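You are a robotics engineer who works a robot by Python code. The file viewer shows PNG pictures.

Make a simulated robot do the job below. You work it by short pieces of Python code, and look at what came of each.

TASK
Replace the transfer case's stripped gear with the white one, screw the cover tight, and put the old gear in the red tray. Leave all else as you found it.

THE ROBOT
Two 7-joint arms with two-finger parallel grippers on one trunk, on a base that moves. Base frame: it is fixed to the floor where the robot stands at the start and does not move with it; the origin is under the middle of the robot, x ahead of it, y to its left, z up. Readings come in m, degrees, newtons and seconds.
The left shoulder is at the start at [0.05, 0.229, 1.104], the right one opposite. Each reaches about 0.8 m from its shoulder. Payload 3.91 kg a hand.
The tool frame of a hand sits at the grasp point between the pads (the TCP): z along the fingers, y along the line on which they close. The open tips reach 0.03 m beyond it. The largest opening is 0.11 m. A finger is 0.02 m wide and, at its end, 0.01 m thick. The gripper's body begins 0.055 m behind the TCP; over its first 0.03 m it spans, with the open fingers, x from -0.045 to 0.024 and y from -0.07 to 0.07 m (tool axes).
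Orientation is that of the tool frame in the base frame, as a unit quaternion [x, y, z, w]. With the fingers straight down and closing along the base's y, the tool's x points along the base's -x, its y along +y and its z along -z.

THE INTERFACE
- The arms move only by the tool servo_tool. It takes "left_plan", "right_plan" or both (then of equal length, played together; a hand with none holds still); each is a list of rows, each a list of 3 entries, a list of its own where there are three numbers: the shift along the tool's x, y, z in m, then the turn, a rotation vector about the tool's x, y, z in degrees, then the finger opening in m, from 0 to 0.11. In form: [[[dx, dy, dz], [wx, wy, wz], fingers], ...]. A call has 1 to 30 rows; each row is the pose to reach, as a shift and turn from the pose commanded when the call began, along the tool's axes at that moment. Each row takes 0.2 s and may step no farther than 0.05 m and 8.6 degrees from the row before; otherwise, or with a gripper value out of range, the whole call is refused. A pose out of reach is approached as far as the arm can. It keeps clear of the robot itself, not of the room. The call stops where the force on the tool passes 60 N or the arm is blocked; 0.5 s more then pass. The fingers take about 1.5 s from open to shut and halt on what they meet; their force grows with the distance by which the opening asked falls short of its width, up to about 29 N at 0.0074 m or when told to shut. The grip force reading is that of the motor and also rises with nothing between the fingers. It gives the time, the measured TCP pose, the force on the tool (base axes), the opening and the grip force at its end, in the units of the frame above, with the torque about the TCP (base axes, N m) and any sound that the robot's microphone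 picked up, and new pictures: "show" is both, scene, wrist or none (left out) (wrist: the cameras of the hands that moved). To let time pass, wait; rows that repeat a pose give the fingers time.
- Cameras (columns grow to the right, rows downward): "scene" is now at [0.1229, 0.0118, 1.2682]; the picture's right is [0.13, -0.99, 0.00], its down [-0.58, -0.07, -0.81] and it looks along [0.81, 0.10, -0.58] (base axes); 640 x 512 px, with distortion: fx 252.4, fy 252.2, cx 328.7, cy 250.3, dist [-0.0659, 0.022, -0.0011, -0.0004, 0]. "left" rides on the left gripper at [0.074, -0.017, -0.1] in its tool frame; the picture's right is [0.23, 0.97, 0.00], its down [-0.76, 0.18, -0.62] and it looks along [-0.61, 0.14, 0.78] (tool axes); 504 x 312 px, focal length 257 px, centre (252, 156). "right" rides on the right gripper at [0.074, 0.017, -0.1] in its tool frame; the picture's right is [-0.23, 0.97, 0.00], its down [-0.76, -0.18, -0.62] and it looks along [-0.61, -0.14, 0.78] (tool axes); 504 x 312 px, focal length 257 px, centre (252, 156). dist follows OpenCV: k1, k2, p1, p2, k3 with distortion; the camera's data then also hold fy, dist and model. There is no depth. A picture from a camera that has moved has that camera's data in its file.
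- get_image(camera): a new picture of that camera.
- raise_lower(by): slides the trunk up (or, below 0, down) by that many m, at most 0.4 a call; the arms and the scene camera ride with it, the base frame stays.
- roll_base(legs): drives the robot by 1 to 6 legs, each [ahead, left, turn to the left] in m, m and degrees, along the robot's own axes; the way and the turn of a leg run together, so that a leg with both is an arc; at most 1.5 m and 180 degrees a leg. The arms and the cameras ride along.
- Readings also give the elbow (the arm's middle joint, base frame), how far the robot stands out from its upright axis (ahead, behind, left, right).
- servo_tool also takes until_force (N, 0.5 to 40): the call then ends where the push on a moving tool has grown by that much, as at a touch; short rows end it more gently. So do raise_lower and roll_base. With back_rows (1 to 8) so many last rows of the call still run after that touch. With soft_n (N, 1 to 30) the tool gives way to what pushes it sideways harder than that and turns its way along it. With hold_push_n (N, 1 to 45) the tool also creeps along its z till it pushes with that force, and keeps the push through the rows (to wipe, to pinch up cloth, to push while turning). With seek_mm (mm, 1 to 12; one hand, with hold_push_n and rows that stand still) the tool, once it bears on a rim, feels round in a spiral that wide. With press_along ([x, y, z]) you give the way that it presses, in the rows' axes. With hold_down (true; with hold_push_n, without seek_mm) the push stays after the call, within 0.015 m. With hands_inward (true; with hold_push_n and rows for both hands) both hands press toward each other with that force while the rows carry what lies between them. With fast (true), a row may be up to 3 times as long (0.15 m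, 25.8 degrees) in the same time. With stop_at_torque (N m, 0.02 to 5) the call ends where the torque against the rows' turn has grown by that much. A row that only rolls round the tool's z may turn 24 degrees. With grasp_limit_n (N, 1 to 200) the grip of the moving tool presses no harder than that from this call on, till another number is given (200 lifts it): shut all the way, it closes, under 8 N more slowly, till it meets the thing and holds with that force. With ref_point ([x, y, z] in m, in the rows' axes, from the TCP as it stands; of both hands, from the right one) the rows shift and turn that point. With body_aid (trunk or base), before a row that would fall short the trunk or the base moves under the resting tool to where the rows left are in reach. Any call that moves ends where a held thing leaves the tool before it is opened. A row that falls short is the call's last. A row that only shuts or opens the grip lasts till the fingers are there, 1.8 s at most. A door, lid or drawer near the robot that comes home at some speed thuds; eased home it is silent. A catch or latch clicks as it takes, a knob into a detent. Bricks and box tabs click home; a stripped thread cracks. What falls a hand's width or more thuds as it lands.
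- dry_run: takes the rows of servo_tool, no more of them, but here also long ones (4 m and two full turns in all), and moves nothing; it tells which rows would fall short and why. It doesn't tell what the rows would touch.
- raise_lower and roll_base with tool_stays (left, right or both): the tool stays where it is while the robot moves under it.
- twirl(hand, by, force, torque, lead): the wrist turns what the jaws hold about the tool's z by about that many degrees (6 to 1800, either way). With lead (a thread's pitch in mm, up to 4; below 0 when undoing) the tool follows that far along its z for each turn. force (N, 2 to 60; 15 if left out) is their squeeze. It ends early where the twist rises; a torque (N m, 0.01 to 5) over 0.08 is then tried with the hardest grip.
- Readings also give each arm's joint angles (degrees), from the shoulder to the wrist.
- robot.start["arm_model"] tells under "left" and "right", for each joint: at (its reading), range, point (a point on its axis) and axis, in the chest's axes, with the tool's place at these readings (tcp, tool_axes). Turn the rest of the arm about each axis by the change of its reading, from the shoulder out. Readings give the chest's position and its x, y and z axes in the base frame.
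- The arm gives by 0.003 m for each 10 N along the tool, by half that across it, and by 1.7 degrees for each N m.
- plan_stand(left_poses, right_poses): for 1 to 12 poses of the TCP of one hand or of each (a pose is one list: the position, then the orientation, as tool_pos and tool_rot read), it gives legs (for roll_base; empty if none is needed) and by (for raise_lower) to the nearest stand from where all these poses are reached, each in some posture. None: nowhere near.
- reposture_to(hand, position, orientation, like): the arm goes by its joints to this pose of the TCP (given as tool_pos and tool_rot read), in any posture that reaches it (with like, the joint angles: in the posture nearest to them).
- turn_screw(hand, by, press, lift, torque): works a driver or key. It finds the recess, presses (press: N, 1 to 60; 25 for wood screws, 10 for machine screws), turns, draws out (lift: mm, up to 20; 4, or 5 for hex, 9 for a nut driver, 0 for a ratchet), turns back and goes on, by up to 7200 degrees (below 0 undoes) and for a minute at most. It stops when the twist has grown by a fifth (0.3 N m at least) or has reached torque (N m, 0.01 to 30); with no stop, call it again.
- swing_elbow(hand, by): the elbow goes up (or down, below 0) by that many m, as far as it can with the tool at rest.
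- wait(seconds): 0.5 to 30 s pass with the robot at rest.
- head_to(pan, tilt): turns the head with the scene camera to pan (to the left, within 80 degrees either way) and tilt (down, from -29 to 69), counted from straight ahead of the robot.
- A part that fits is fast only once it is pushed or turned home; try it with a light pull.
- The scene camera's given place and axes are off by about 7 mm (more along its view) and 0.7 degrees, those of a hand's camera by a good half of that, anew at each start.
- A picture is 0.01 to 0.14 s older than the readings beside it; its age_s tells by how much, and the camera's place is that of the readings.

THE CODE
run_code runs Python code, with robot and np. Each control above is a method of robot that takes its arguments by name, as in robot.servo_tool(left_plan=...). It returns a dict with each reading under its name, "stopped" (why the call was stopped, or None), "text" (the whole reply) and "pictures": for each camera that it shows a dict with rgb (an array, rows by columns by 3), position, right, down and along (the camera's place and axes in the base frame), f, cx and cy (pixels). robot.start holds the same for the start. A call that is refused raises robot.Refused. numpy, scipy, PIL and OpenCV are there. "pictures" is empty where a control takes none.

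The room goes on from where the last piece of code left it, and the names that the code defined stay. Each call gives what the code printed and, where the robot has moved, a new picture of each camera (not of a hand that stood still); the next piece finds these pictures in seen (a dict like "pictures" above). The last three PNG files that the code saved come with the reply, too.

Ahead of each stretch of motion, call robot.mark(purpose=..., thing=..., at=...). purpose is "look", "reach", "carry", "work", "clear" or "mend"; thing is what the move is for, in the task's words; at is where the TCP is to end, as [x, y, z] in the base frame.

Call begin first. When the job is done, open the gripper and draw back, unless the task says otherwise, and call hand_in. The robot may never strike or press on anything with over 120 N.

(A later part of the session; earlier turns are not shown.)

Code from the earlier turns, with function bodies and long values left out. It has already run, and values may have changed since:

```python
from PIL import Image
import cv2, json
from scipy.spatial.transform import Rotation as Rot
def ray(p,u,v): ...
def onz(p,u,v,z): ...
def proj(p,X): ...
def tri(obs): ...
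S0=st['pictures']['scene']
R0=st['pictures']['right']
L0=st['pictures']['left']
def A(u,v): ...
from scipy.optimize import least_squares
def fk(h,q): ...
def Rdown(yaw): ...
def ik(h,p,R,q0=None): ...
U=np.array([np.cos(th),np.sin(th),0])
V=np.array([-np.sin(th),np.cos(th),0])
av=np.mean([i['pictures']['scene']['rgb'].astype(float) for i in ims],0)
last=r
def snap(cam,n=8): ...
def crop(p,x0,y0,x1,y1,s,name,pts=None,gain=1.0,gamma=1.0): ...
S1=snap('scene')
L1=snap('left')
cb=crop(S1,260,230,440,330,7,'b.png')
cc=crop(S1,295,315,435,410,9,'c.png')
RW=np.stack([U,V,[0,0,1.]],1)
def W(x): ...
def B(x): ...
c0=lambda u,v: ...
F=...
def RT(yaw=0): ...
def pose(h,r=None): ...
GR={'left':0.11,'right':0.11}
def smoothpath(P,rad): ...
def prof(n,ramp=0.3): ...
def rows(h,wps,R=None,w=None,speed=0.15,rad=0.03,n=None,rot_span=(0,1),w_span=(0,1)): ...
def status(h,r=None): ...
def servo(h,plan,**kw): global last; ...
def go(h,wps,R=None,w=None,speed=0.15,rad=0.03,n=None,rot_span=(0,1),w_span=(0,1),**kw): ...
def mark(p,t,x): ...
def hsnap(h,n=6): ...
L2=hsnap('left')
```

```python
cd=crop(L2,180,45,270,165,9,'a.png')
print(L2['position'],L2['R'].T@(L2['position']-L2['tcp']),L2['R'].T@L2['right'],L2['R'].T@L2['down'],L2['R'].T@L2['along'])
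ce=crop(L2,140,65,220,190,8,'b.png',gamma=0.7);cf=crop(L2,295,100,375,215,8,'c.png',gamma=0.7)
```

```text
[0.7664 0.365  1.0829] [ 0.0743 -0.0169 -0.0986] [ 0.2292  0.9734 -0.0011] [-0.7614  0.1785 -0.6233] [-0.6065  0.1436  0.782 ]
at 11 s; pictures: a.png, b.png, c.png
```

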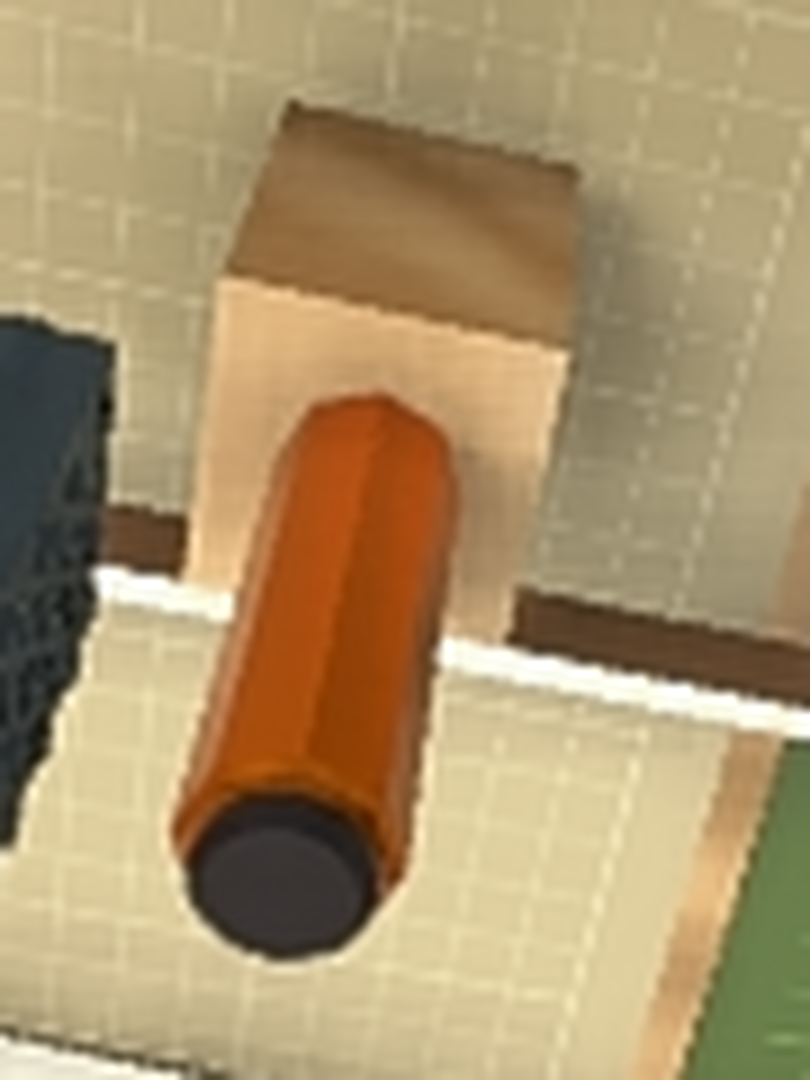

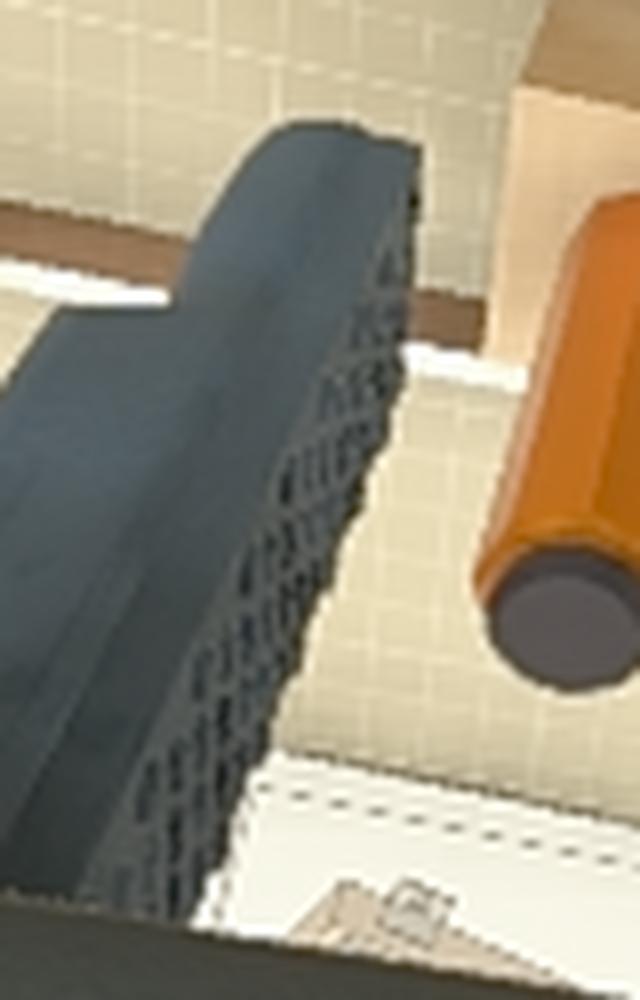

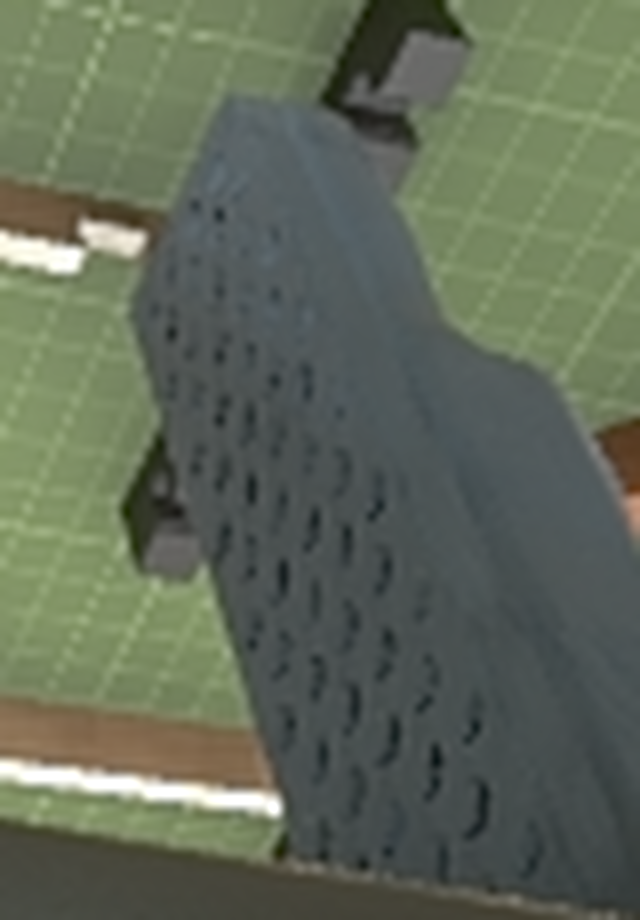

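```python
X,e=tri([(S0,*F['drvtop'][0]),(S1,*F['drvtop'][1]),(L2,*cd(281,890))]);print('top',W(X),e)
X,e=tri([(S0,*F['blktopFL'][0]),(S1,*F['blktopFL'][1]),(L2,*cd(571,351))]);print('blktopFL',W(X),e)
X,e=tri([(S0,*F['blkfootFL'][0]),(S1,*F['blkfootFL'][1]),(L2,*cd(581,174))]);print('blkfootFL',W(X),e)
for n,uv,z in [('foot',(581,174),.8),('foot',(291,100),.8),('top',(571,351),.85),('top',(221,273),.85),('v',(275,465),.85),('v',(312,405),.85),('v',(382,390),.85),('v',(443,430),.85),('v',(458,485),.85),
   ('vt',(170,838),.922),('vt',(217,780),.922),('vt',(305,765),.922),('vt',(385,805),.922),('vt',(406,878),.922),('cap',(281,890),.927)]:
    print(n,W(onz(L2,*cd(*uv),z)))
CAM={'left':dict(position=np.array([0.074,-0.017,-0.1]),right=np.array([0.228,0.9737,0.0]),down=np.array([-0.7615,0.1783,-0.6231]),along=np.array([-0.6067,0.1421,0.7821]),f=257.1,cx=252.,cy=156.),
     'right':dict(position=np.array([0.074,0.017,-0.1]),right=np.array([-0.228,0.9737,0.0]),down=np.array([-0.7615,-0.1783,-0.6231]),along=np.array([-0.6067,-0.1421,0.7821]),f=257.1,cx=252.,cy=156.)}
for w in (0.07,0.11):
  print(proj(CAM['left'],[(x,y*w/2,0.03) for y in(-1,1) for x in (0.01,-0.01)]))
print(ce(422,146),ce(405,365),cf(225,98),cf(130,315))
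cg=crop(L0,110,55,180,135,10,'b.png',gamma=0.7);ch=crop(L0,320,100,390,180,10,'c.png',gamma=0.7)
```

```text
top [0.7375 0.5729 0.929 ] [0.0025, 0.0015, 0.0036]
blktopFL [0.7204 0.5919 0.8501] [0.0034, 0.001, 0.004]
blkfootFL [0.7197 0.5923 0.7979] [0.0033, 0.0014, 0.0046]
foot [0.7223 0.5889 0.8   ]
foot [0.7215 0.5534 0.8   ]
top [0.7235 0.5892 0.85  ]
top [0.7235 0.5524 0.85  ]
v [0.7435 0.5605 0.85  ]
v [0.7357 0.5635 0.85  ]
v [0.7323 0.5705 0.85  ]
v [0.7353 0.5776 0.85  ]
v [0.7413 0.5803 0.85  ]
vt [0.7428 0.5605 0.922 ]
vt [0.7361 0.5637 0.922 ]
vt [0.733  0.5706 0.922 ]
vt [0.7354 0.5777 0.922 ]
vt [0.7424 0.5806 0.922 ]
cap [0.7423 0.5705 0.927 ]
[[192.1374  89.8791]
 [189.1656 121.3157]
 [314.6542 116.0238]
 [302.5772 143.5239]]
[[153.8189  81.7021]
 [153.9477 114.4194]
 [346.689  122.86  ]
 [332.436  149.3709]]
(192.3125, 82.8125) (190.1875, 110.1875) (322.6875, 111.8125) (310.8125, 138.9375)
at 11 s; pictures: b.png, c.png
```

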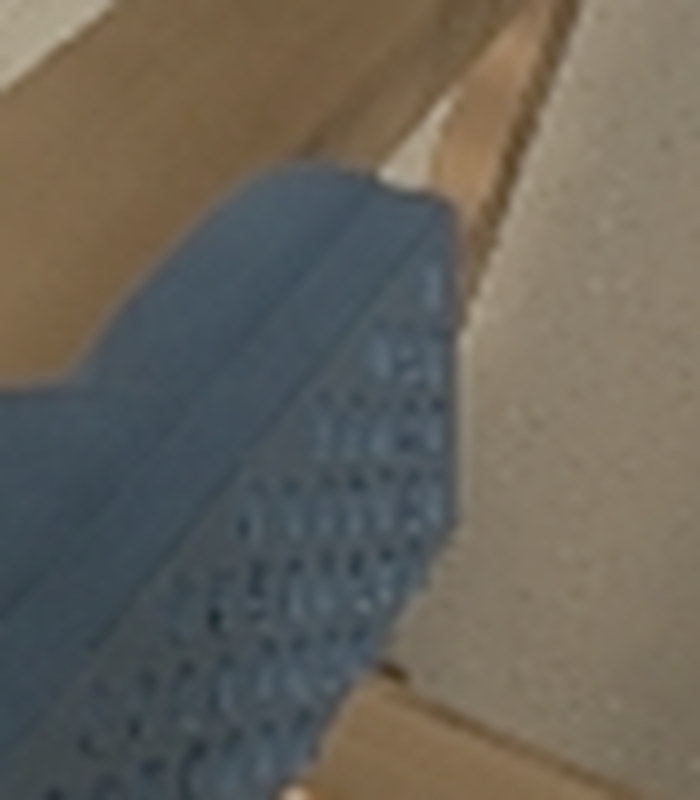

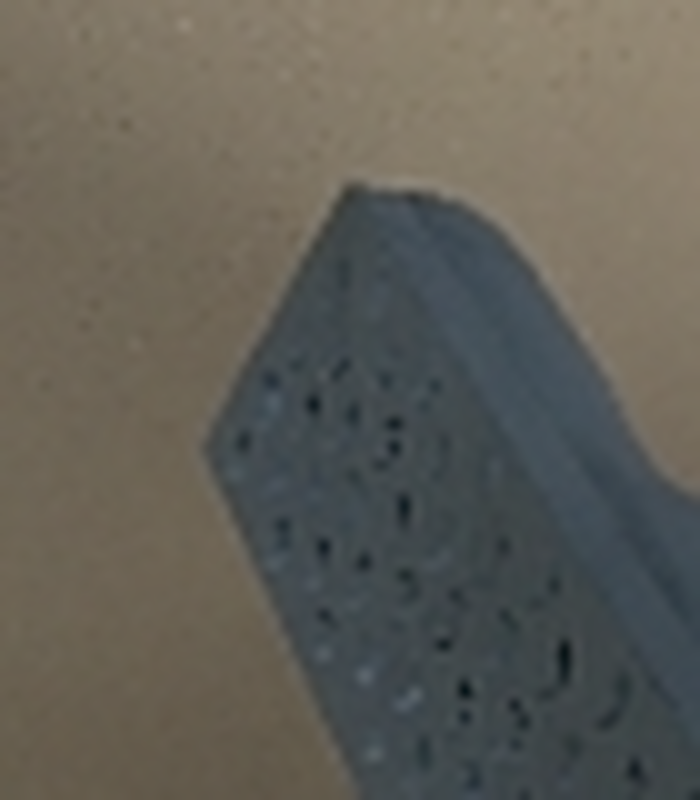

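```python
from scipy import ndimage as ndi
from scipy.optimize import minimize
def camR(p):
    M=np.stack([p['right'],p['down'],p['along']],1);u,s,vt=np.linalg.svd(M);return u@vt
def withpose(p,pos,R):
    q=dict(p);q['position']=np.array(pos);q['right'],q['down'],q['along']=R[:,0],R[:,1],R[:,2];return q
def pixdirs(p,uv):
    uv=np.array(uv,float)
    if 'dist' in p:
        K=np.array([[p['f'],0,p['cx']],[0,p.get('fy',p['f']),p['cy']],[0,0,1.]])
        xy=cv2.undistortPointsIter(uv[:,None],K,np.array(p['dist'],float),None,None,(3,50,1e-9))[:,0]
    else: xy=(uv-[p['cx'],p['cy']])/p['f']
    return np.c_[xy,np.ones(len(xy))]
def rectify(p,u0,u1,v0,v1,z,res,name=None,gamma=1.0,pts=None):
    us=np.arange(u1,u0,-res);vs=np.arange(v1,v0,-res)
    UU,VV=np.meshgrid(us,vs,indexing='ij');X=np.stack([UU,VV,np.full_like(UU,z)],-1).reshape(-1,3)@RW.T
    uv=proj(p,X).reshape(*UU.shape,2).astype(np.float32)
    im=cv2.remap(p['rgb'].astype(np.float32),uv[...,0],uv[...,1],cv2.INTER_CUBIC)
    if name:
        c=(255*(np.clip(im,0,255)/255)**gamma).astype(np.uint8)
        for a in (pts or []): cv2.drawMarker(c,(int(round((v1-a[1])/res)),int(round((u1-a[0])/res))),(255,0,255),cv2.MARKER_CROSS,11,1)
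        Image.fromarray(c).save(name)
    return im
rectify(L2,0.64,0.86,0.28,0.66,0.8,0.0003,'a.png')
rectify(L1,0.42,0.70,0.42,0.68,0.8,0.0003,'b.png')
rectify(S1,0.42,0.86,0.18,0.66,0.798,0.0004,'c.png')
```

```text
at 11 s; pictures: a.png, b.png, c.png
```

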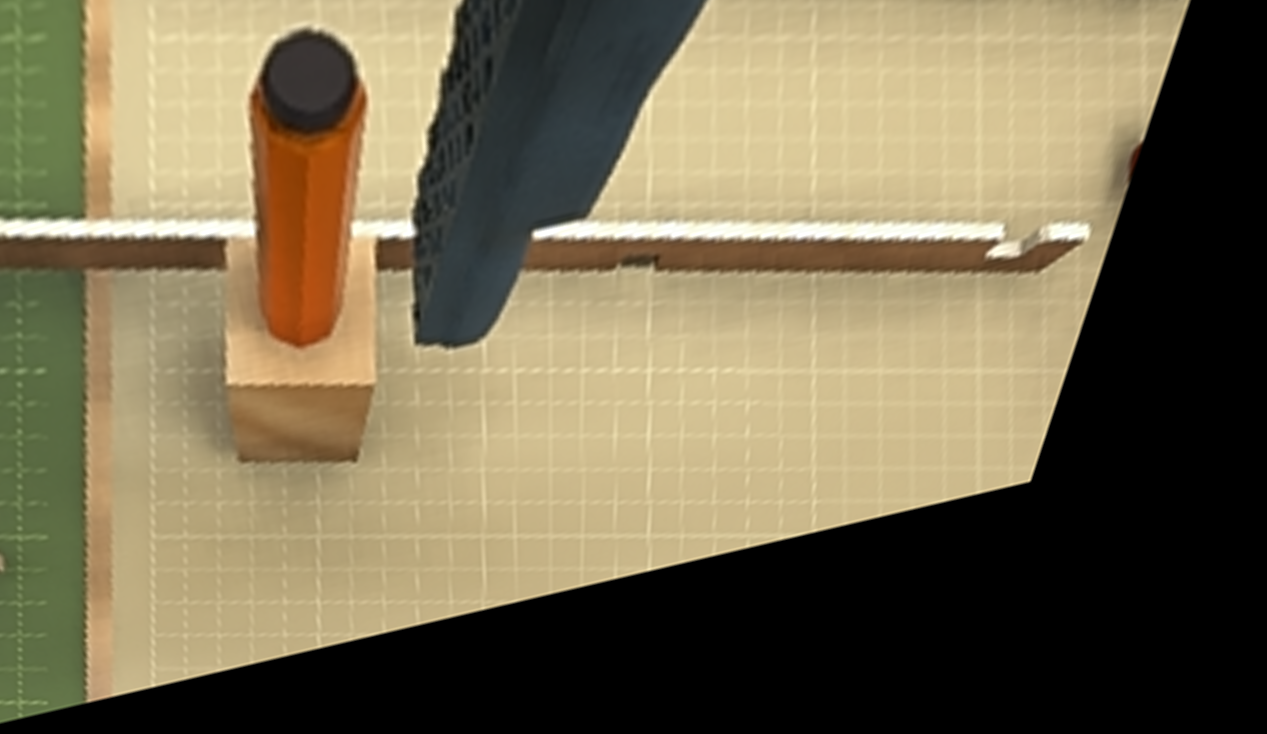

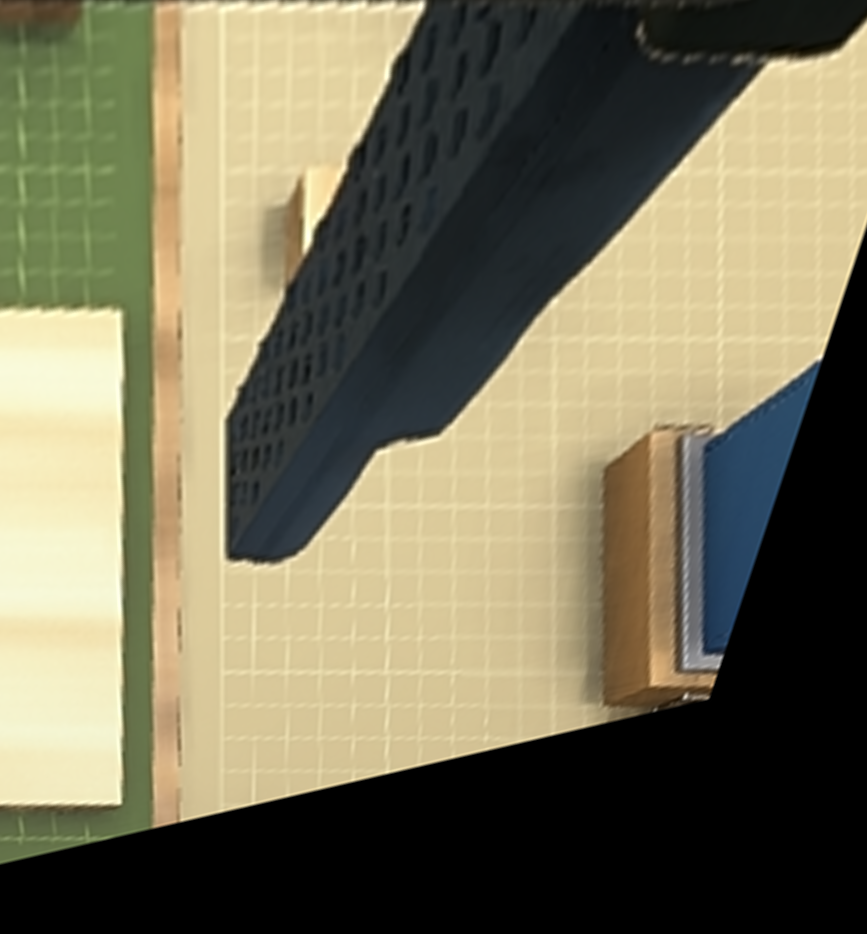

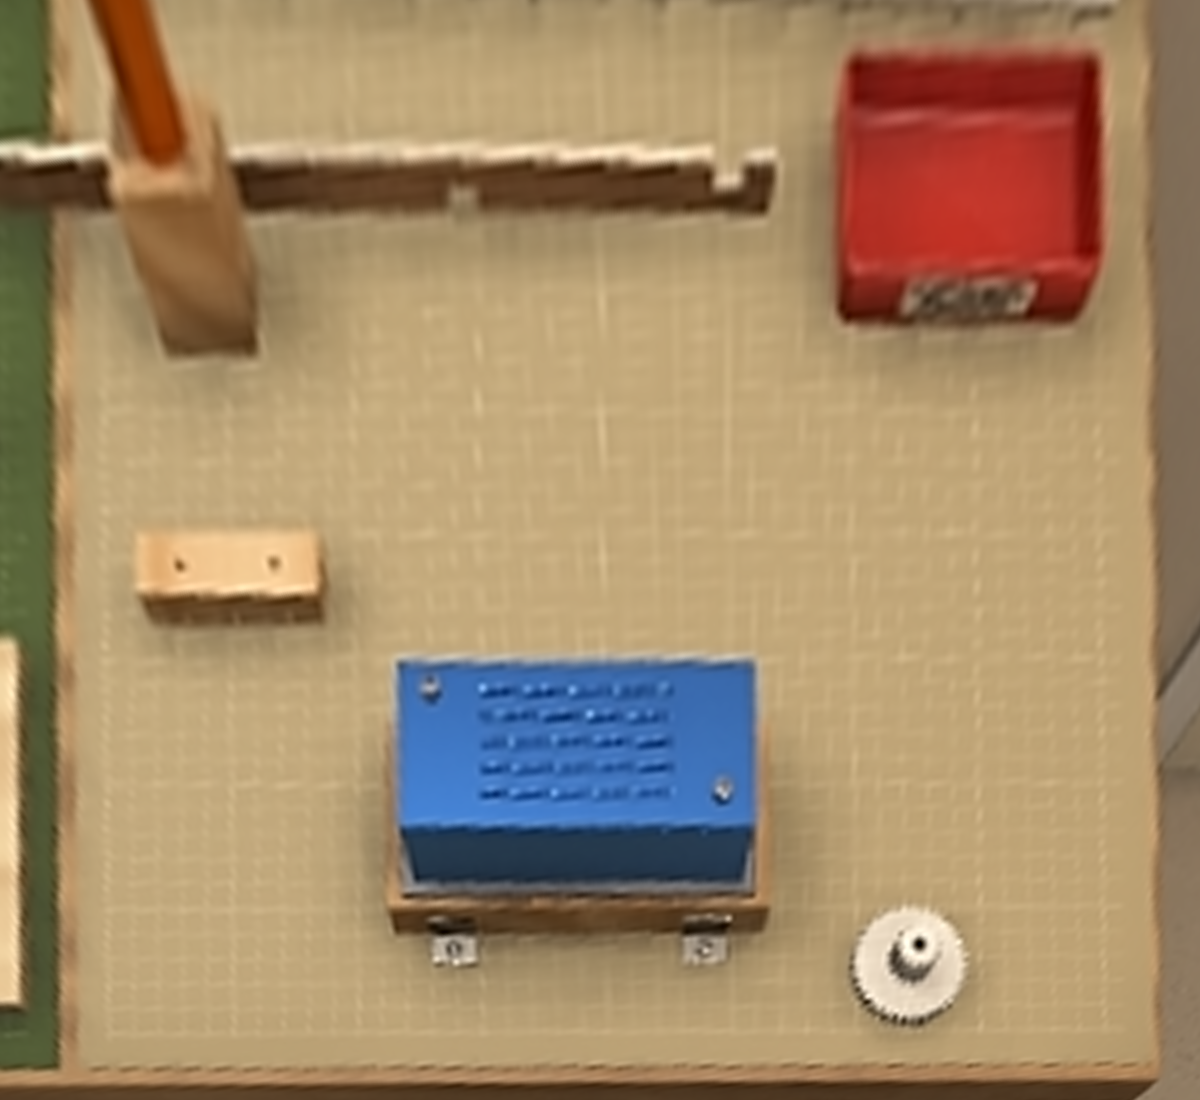

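```python
GU,GV,GZ=0.4465,0.617,0.800
def matmask(p,er=3):
    H,Wd=p['rgb'].shape[:2];vv,uu=np.mgrid[:H,:Wd];d=pixdirs(p,np.c_[uu.ravel(),vv.ravel()])@camR(p).T
    t=(GZ-p['position'][2])/d[:,2];X=(p['position']+d*t[:,None])@RW
    geo=((t>0)&(X[:,0]>0.448)&(X[:,0]<0.85)&(X[:,1]>0.215)&(X[:,1]<0.618)).reshape(H,Wd)
    im=cv2.GaussianBlur(p['rgb'].astype(np.float32),(0,0),0.8);g=im[...,1]/(im[...,0]+1);b=im[...,2]/(im[...,0]+1)
    ok=geo&(g>0.8)&(g<1.0)&(b>0.55)&(b<0.85)&(im[...,0]>110)
    g0=np.median(g[ok]);ok&=abs(g-g0)<0.04
    return ndi.binary_erosion(ndi.binary_opening(ok,iterations=2),iterations=er)
def gridfit(p,init=None,verbose=True,search=0.004,excl=None):
    q=init or p;q=withpose(p,q['position'],camR(q));m=matmask(q)
    if excl is not None: m&=~excl
    y=np.log(p['rgb'].astype(np.float32).mean(2)+5);mf=m.astype(np.float32)
    hp=cv2.GaussianBlur(y,(0,0),0.6)-cv2.GaussianBlur(y*mf,(0,0),4)/(cv2.GaussianBlur(mf,(0,0),4)+1e-6)
    vv,uu=np.nonzero(m);r=np.clip(hp[m],-.06,.08);D=pixdirs(p,np.c_[uu,vv]);R0=RW.T@camR(q);p0=W(q['position'])
    def plane(pos,R,D):
        d=D@R.T;return (pos+d*((GZ-pos[2])/d[:,2])[:,None])[:,:2]
    X0=plane(p0,R0,D);Jx=plane(p0,R0,pixdirs(p,np.c_[uu+1,vv]))-X0;Jy=plane(p0,R0,pixdirs(p,np.c_[uu,vv+1]))-X0
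    sc=np.sqrt(Jx**2+Jy**2);c=np.r_[X0.mean(0),GZ]
    def ps(x):
        dR=Rot.from_rotvec(x[3:]*0.01).as_matrix();return c+dR@(p0-c)+x[:3]*0.001,dR@R0
    def model(x,sg):
        X=plane(*ps(x),D)-[GU,GV];k=np.round(X/0.01);d=(X-k*0.01)/sc
        mm=(np.exp(-d*d/(2*sg*sg))-sg*2.5066*sc/0.01)*np.where(k%5==0,1.8,1.0)
        mm=mm.sum(1);return mm-mm.mean()
    def cor(x,sg):
        mm=model(x,sg);return mm@r/np.linalg.norm(mm)/np.linalg.norm(r)
    x=np.zeros(6);g=np.arange(-search*1000,search*1000+.1,0.5)
    for it in range(2):
        for k in (0,1,2):
            def tr(a): z=x.copy();z[k]=a;return cor(z,1.3)
            x[k]=g[np.argmax([tr(a) for a in g])]
    for sg in (1.4,0.9):
        def res(x):
            mm=model(x,sg);return r-mm*(mm@r)/(mm@mm)
        o=least_squares(res,x,diff_step=None,x_scale=1.0);x=o.x
    pos,R=ps(x)
    if verbose: print('grid n',len(r),'cor %.2f'%cor(x,0.9),'x',x.round(2),'dpos vs given mm',((pos-W(p['position']))*1000).round(2),'drot',Rot.from_matrix(R@(RW.T@camR(p)).T).as_rotvec(degrees=True).round(2))
    out=withpose(p,B(pos),RW@R);out['given']=p;out['cor']=cor(x,0.9);out['n']=len(r);out['gp']=np.c_[plane(pos,R,D[::max(1,len(D)//40)]),np.full(len(D[::max(1,len(D)//40)]),GZ)];return out
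L2g=gridfit(L2);L1g=gridfit(L1);S1g=gridfit(S1);R0g=gridfit(R0);L0g=gridfit(L0)
S0a=dict(S0);S0a['rgb']=av;S0g=gridfit(S0a)
```

```text
grid n 24878 cor 0.73 x [-3.58  2.4   2.47 -0.16  0.07 -0.14] dpos vs given mm [-3.23  3.01  2.39] drot [-0.09  0.04 -0.08]
grid n 14248 cor 0.68 x [-2.23  3.27  0.46 -0.37  0.3  -0.02] dpos vs given mm [-1.33  4.35  0.33] drot [-0.21  0.17 -0.01]
grid n 14448 cor 0.45 x [-1.74 -1.2   4.29 -0.67 -0.33 -0.87] dpos vs given mm [-3.11  4.98  3.02] drot [-0.38 -0.19 -0.5 ]
grid n 4671 cor 0.73 x [-1.68  1.11 -0.32 -0.48  0.03 -0.21] dpos vs given mm [-1.98  2.82  0.56] drot [-0.27  0.01 -0.12]
grid n 1550 cor 0.45 x [-2.24  3.96  0.11 -0.83  2.58 -0.84] dpos vs given mm [5.28 8.71 7.25] drot [-0.48  1.48 -0.48]
grid n 3545 cor 0.23 x [ 4.55  1.7   0.54 -0.14 -0.22 -0.61] dpos vs given mm [1.26 5.32 0.  ] drot [-0.08 -0.13 -0.35]
at 11 s; pictures: none, as the robot has not moved
```

```python
FING={'left':[(0.11,-1,1,cg(457,203)),(0.11,-1,-1,cg(459,525)),(0.11,1,1,ch(350,180)),(0.11,1,-1,ch(203,450)),(0.07,-1,1,ce(422,146)),(0.07,1,1,cf(225,98)),(0.07,1,-1,cf(130,315))]}
def mount(h,x): 
    c=CAM[h];return withpose(c,c['position']+x[:3]*1e-3,Rot.from_rotvec(x[3:6],degrees=True).as_matrix()@camR(c))
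def fres(h,x,a,zt,dw):
    c=mount(h,x);return np.concatenate([proj(c,[(sx*a,sy*(w+dw)/2,zt)])[0]-uv for w,sy,sx,uv in FING[h]])
def f(x): return np.r_[fres('left',x,x[6]*1e-3,x[7]*1e-3,x[8]*1e-3)/0.5,x[:3]/3,x[3:6]/0.2,(x[7]-30)/1,x[8]/1.5]
o=least_squares(f,np.r_[np.zeros(6),9,30,0]);print(o.x,o.fun.round(1))
ci=crop(R0,125,100,195,180,10,'b.png',gamma=0.7);cj=crop(R0,340,55,410,135,10,'c.png',gamma=0.7)
```

```text
[-3.0753 -1.8039 -1.9117  0.1055 -0.0408  0.0158  9.7982 30.2124  4.2655] [-0.6 -0.3 -0.9  0.7  0.   1.3  0.4 -0.1  1.8  0.5  0.1 -1.1 -1.  -0.8 -1.  -0.6 -0.6  0.5 -0.2  0.1  0.2  2.8]
at 11 s; pictures: b.png, c.png
```

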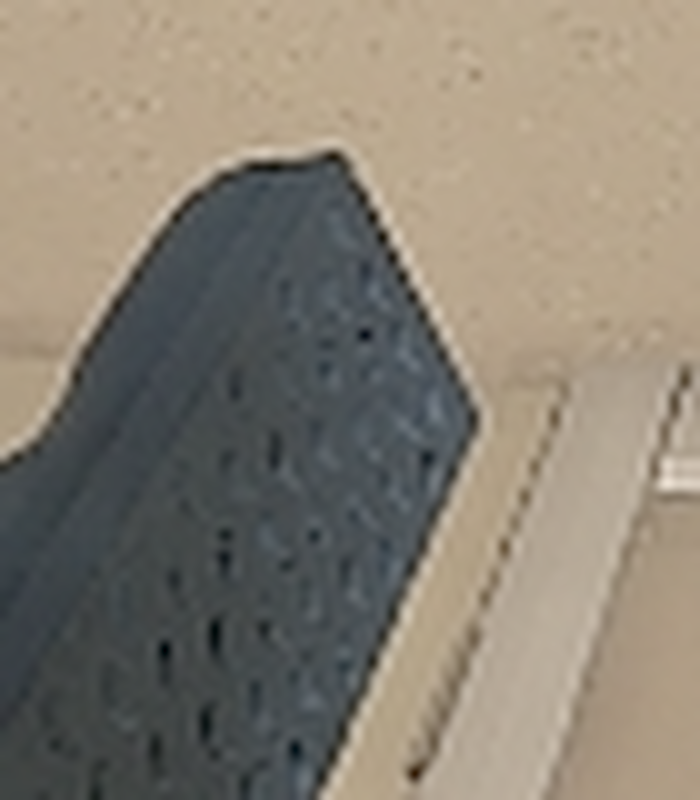

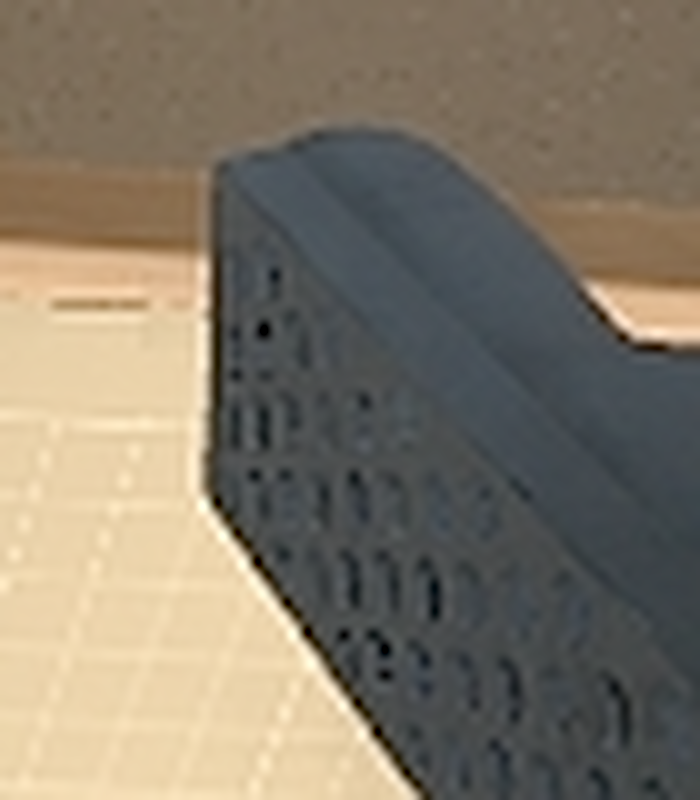

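```python
FING['right']=[(0.11,-1,1,ci(342,150)),(0.11,-1,-1,ci(482,422)),(0.11,1,1,cj(214,165)),(0.11,1,-1,cj(206,492))]
mark('reach','screwdriver',(0.744,0.569,0.893))
pl=rows('left',[(0.742,0.570,0.977),(0.744,0.569,0.965)],RT(22.5),0.04,w_span=(0,0.3),n=6)
servo('left',pl)
L3=hsnap('left');L3g=gridfit(L3);ck=crop(L3,195,60,315,200,8,'a.png',gamma=0.7)
```

```text
left t 12.7 W [0.7436 0.5682 0.9646] zaxis [-0.0056 -0.002  -1.    ] yaw 22.49 F [-0.   0.4 -0.3] T [-0.01 -0.    0.  ] w 0.0401 g 0.1 q [90.8, 13.2, -77.9, 41.6, -98.4, 98.9, -129.6] stop None []
grid n 17014 cor 0.75 x [-2.57  3.05 -0.02 -0.73  0.53 -0.17] dpos vs given mm [-1.14  5.15  0.34] drot [-0.42  0.3  -0.1 ]
at 13 s; pictures: scene, left, a.png
```

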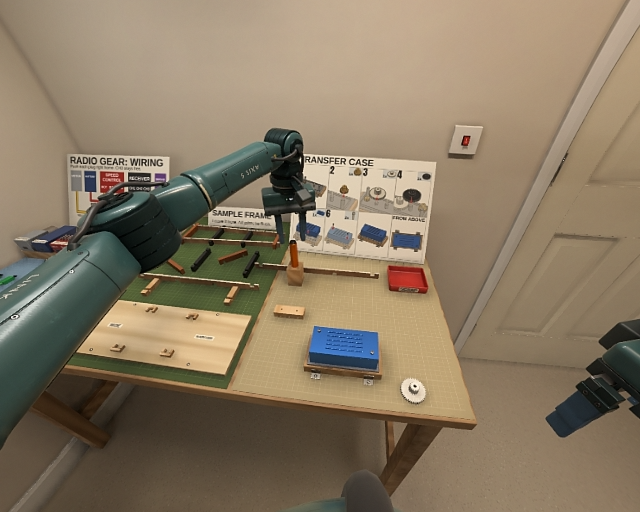

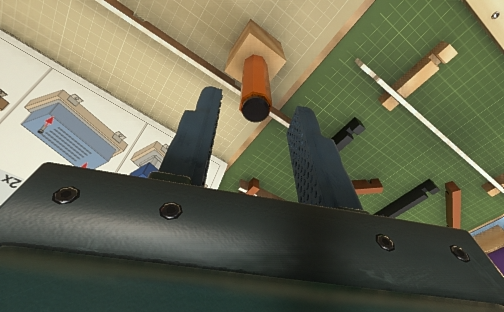

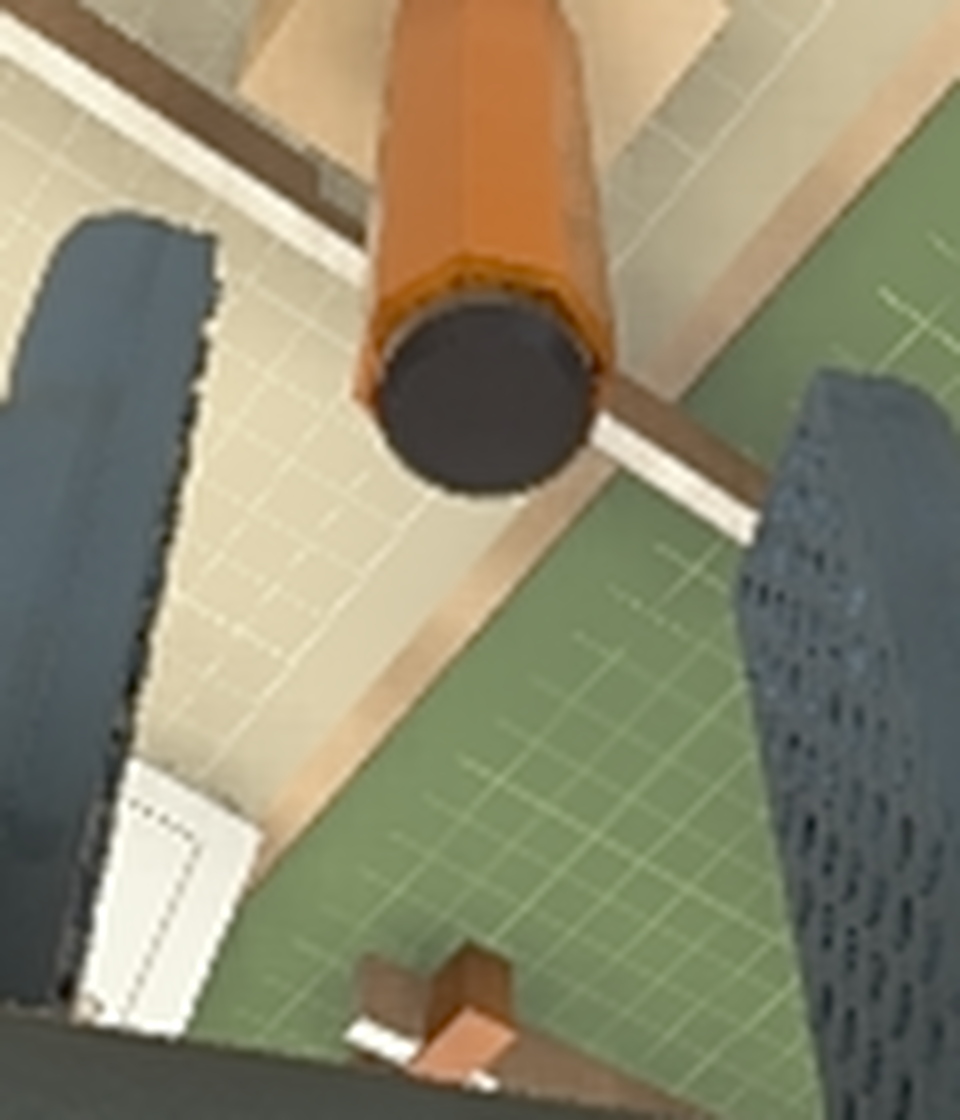

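```python
FING['left']=[(w if w>0.1 else 0.0712,a,b,uv) for w,a,b,uv in FING['left'][:7]]+[(0.0401,-1,1,ck(217,237)),(0.0401,1,1,ck(820,368)),(0.0401,1,-1,ck(733,592))]
for sz in (1,4):
    def f(x): return np.r_[fres('left',x,x[6]*1e-3,x[7]*1e-3,x[8]*1e-3)/0.5,x[:3]/3,x[3:6]/0.2,(x[7]-30)/sz,x[8]/3]
    o=least_squares(f,np.r_[np.zeros(6),9,30,0]);print(o.x,o.fun.round(1))
    def f2(x): return np.r_[f(x[:9]),fres('right',x[9:],x[6]*1e-3,x[7]*1e-3,x[8]*1e-3)/0.5,x[9:12]/3,x[12:]/0.3]
    o2=least_squares(f2,np.r_[o.x,np.zeros(6)]);print(o2.x)
X,e=tri([(L2g,*cd(281,892)),(L3g,*ck(486,407)),(S1g,*F['drvtop'][1]),(S0g,*F['drvtop'][0])]);print(W(X),e)
for z in (0.926,0.929,0.932): print(z,W(onz(L2g,*cd(281,892),z)),W(onz(L3g,*ck(486,407),z)))
print(W(L3g['position']),W(L3['position']))
cl=crop(L3,215,10,295,130,9,'a.png');crop(L3,0,70,130,200,7,'b.png')
```

```text
[-3.9347 -1.4801 -0.5021  0.1179 -0.0413  0.018   9.6774 30.0558  2.6233] [-0.3 -0.3 -0.6  0.6 -0.6  1.1 -0.2 -0.3  0.8  0.2  0.6 -1.  -0.5 -0.8  0.1  0.1  0.1  0.2  0.5  0.3 -1.3 -0.5 -0.2  0.6 -0.2  0.1  0.1  0.9]
[-3.8879 -1.4958 -0.5629  0.1179 -0.0382  0.0156  9.6748 30.1071  2.7024 -4.5287 -3.997  -0.401   0.081  -0.0997  0.0238]
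[-3.9272 -1.4813 -0.2093  0.1184 -0.0396  0.0181  9.6787 30.372   2.6363] [-0.3 -0.3 -0.6  0.6 -0.6  1.1 -0.2 -0.3  0.7  0.2  0.6 -1.  -0.5 -0.8  0.1  0.1  0.1  0.2  0.5  0.3 -1.3 -0.5 -0.1  0.6 -0.2  0.1  0.1  0.9]
[-3.8703 -1.4995 -0.2214  0.1185 -0.0361  0.0155  9.6775 30.4935  2.7297 -4.5192 -3.9977 -0.0562  0.0798 -0.0955  0.0232]
[0.7386 0.5734 0.9301] [0.0003, 0.001, 0.0009, 0.001]
0.926 [0.7417 0.573  0.926 ] [0.7397 0.5755 0.926 ]
0.929 [0.7394 0.5731 0.929 ] [0.7384 0.5746 0.929 ]
0.932 [0.7372 0.5732 0.932 ] [0.7371 0.5736 0.932 ]
[0.6809 0.5317 1.0658] [0.682  0.5265 1.0655]
at 13 s; pictures: a.png, b.png
```

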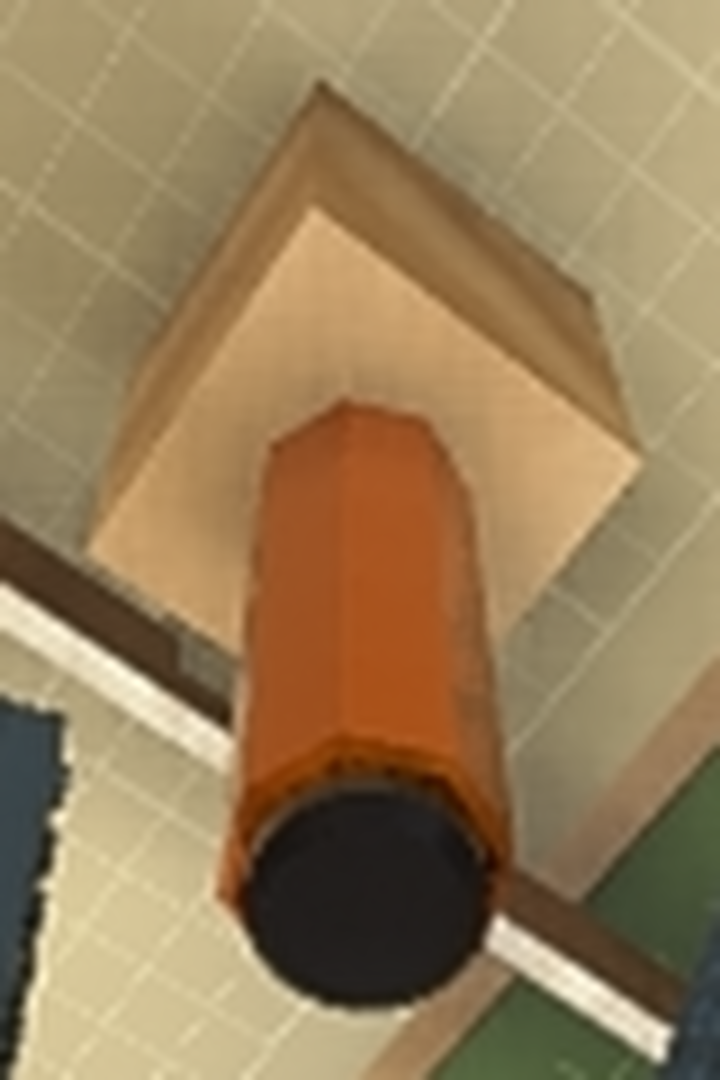

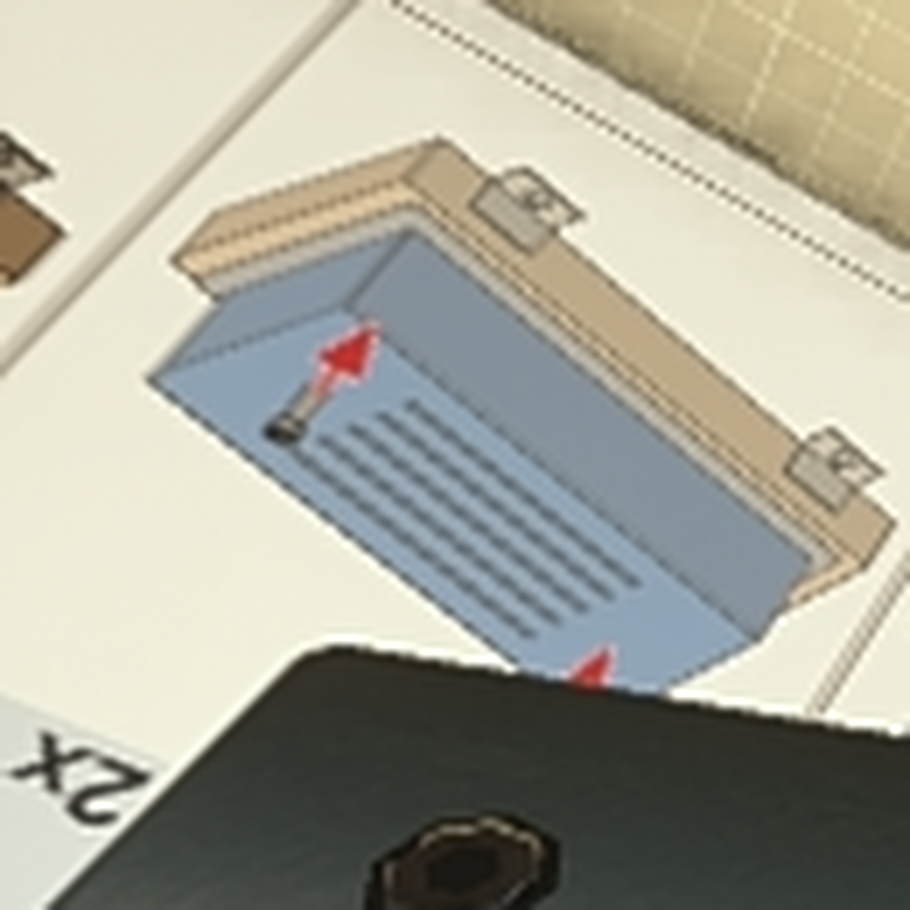

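```python
MNT={'left':mount('left',o2.x[:6]),'right':mount('right',o2.x[9:])}
def padview(p,c,y,name):
    xs=np.arange(0.03,-0.03,-0.0001);zs=np.arange(-0.045,0.04,0.0001);ZZ,XX=np.meshgrid(zs,xs,indexing='ij')
    uv=proj(c,np.stack([XX,np.full_like(XX,y),ZZ],-1).reshape(-1,3)).reshape(*XX.shape,2).astype(np.float32)
    im=cv2.remap(p['rgb'].astype(np.float32),uv[...,0],uv[...,1],cv2.INTER_CUBIC);im=(255*(np.clip(im,0,255)/255)**0.6).astype(np.uint8)
    for x in (200,300,400): im[::4,x]=[255,0,255]
    im[450,::4]=[255,0,255];return im
Image.fromarray(np.hstack([padview(L1,MNT['left'],0.0563,''),padview(R0,MNT['right'],-0.0563,'')])).save('a.png')
a,e=tri([(L2g,*cd(221,273)),(L3g,*cl(315,203))]);b,e2=tri([(L2g,*cd(571,351)),(L3g,*cl(644,460)),(S1g,*F['blktopFL'][1])]);print(W(a),e,W(b),e2)
for uv in [(315,203),(644,460),(88,551),(268,445),(348,398),(430,420),(472,497)]: print(W(onz(L3g,*cl(*uv),0.851)))
for uv in [(321,80),(592,290)]: print(W(onz(L3g,*cl(*uv),0.8)))
for uv in [(291,100),(581,174)]: print(W(onz(L2g,*cd(*uv),0.8)))
def toolM(pg,h):
    R=camR(pg)@camR(MNT[h]).T;return pg['position']-R@MNT[h]['position'],R
def toolG(p,h):
    R=camR(p)@camR(CAM[h]).T;return p['position']-R@CAM[h]['position'],R
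for p,h in((L1g,'left'),(L2g,'left'),(L3g,'left'),(R0g,'right')):
    t,R=toolM(p,h);t2,R2=toolG(p['given'],h);print(W(t),W(R[:,2]),'given',W(t2),W(R2[:,2]),'diff',W(t-t2))
```

```text
[0.7185 0.5553 0.8562] [0.0001, 0.0001] [0.7192 0.5914 0.8544] [0.0002, 0.0005, 0.0007]
[0.7196 0.556  0.851 ]
[0.7197 0.5929 0.851 ]
[0.7564 0.5561 0.851 ]
[0.7386 0.5642 0.851 ]
[0.731  0.5677 0.851 ]
[0.7282 0.5749 0.851 ]
[0.7315 0.5822 0.851 ]
[0.7189 0.5556 0.8   ]
[0.7184 0.5911 0.8   ]
[0.7189 0.5556 0.8   ]
[0.7196 0.5915 0.8   ]
[0.4684 0.7175 0.9858] [-0.0018 -0.0019 -1.    ] given [0.4739 0.7118 0.986 ] [ 0.0018 -0.0004 -1.    ] diff [-0.0056  0.0057 -0.0002]
[0.6923 0.5961 0.9853] [ 0.0023  0.0041 -1.    ] given [0.6995 0.5916 0.9832] [ 0.0036  0.0037 -1.    ] diff [-0.0072  0.0045  0.0021]
[0.7376 0.5745 0.9646] [-0.011  -0.0099 -0.9999] given [0.7435 0.5701 0.965 ] [-0.0044 -0.0043 -1.    ] diff [-0.0059  0.0044 -0.0005]
[0.3929 0.1196 0.9751] [-0.0029 -0.0035 -1.    ] given [0.4006 0.1149 0.9748] [-0.0006  0.0004 -1.    ] diff [-0.0077  0.0048  0.0003]
at 13 s; pictures: a.png
```

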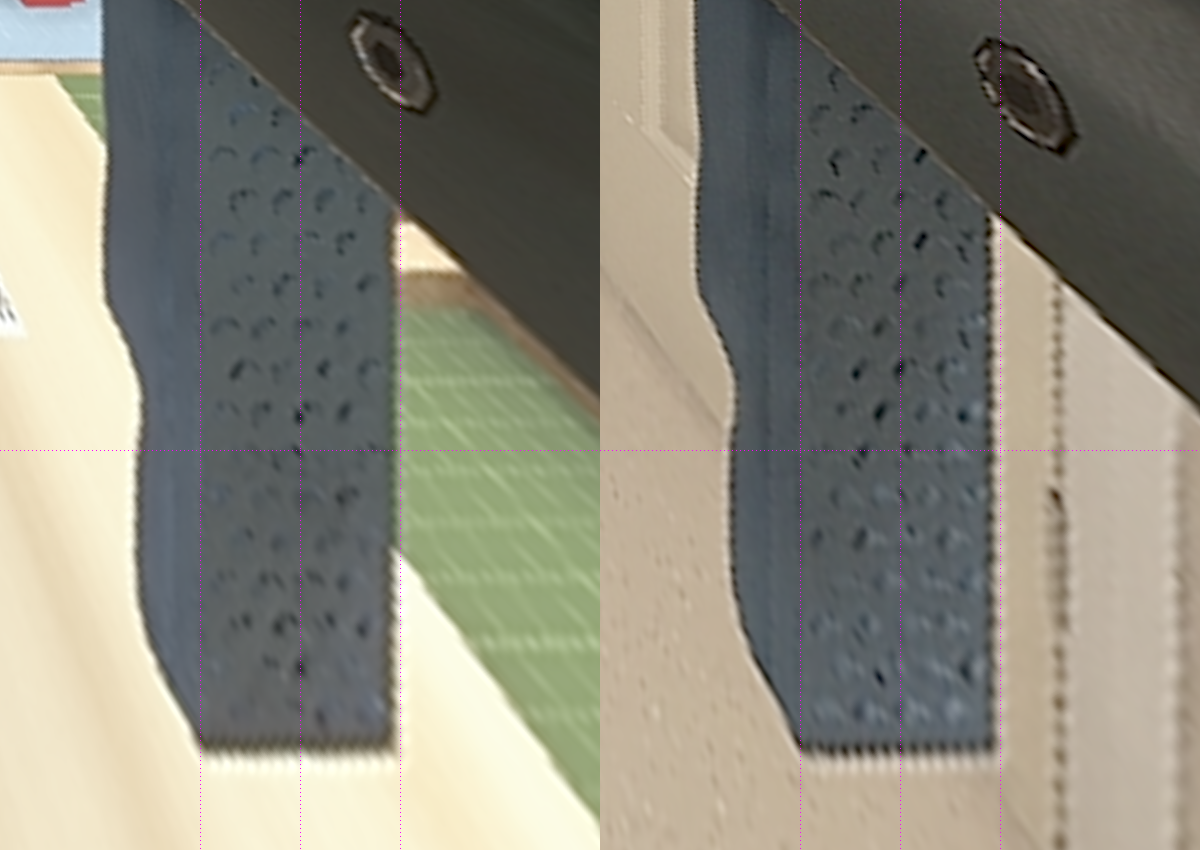

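```python
OFF=np.array([0.0063,-0.0048,0.0])  # mat frame -> table frame
def rpose(h,r=None):
    r=r or last; return np.array(r[h+'_tool_pos'],float),Rot.from_quat(r[h+'_tool_rot']).as_matrix()
def pose(h,r=None):
    if r is not None: return rpose(h,r)
    p,R=rpose(h);t,R2=toolG(robot.get_image(camera=h)['pictures'][h],h)
    return 0.4*p+0.6*t,Rot.from_matrix([R,R2]).mean([0.4,0.6]).as_matrix()
DRV=np.array([0.7443,0.5690,0.894])
mark('reach','screwdriver',DRV)
go('left',[DRV],RT(22.5),0.034,speed=0.07)
L4=hsnap('left');L4g=gridfit(L4);t,R=toolM(L4g,'left');print(W(t),W(R[:,2]),W(L4['tcp']),W(L4['R'][:,2]))
crop(L4,195,40,315,200,7,'a.png',gamma=0.7,pts=proj(MNT['left'],[(0.0092,y,z) for z in (-0.03,0,0.04) for y in (-0.0038,0.0038)]))
```

```text
left t 14.4 W [0.7451 0.5673 0.8944] zaxis [ 0.0032 -0.0031 -1.    ] yaw 22.49 F [ 0.1 -1.  -0.7] T [-0.01 -0.03  0.  ] w 0.0343 g 0.0 q [84.3, 13.8, -79.8, 42.9, -100.2, 91.8, -129.2] stop None []
grid n 27894 cor 0.77 x [-2.03  4.26  0.12 -0.52  0.22  0.  ] dpos vs given mm [-1.61  5.25  0.25] drot [-0.3   0.13  0.  ]
[0.7385 0.5739 0.8937] [-0.0008 -0.0065 -1.    ] [0.7448 0.5684 0.8942] [ 0.003 -0.003 -1.   ]
at 14 s; pictures: scene, left, a.png
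```

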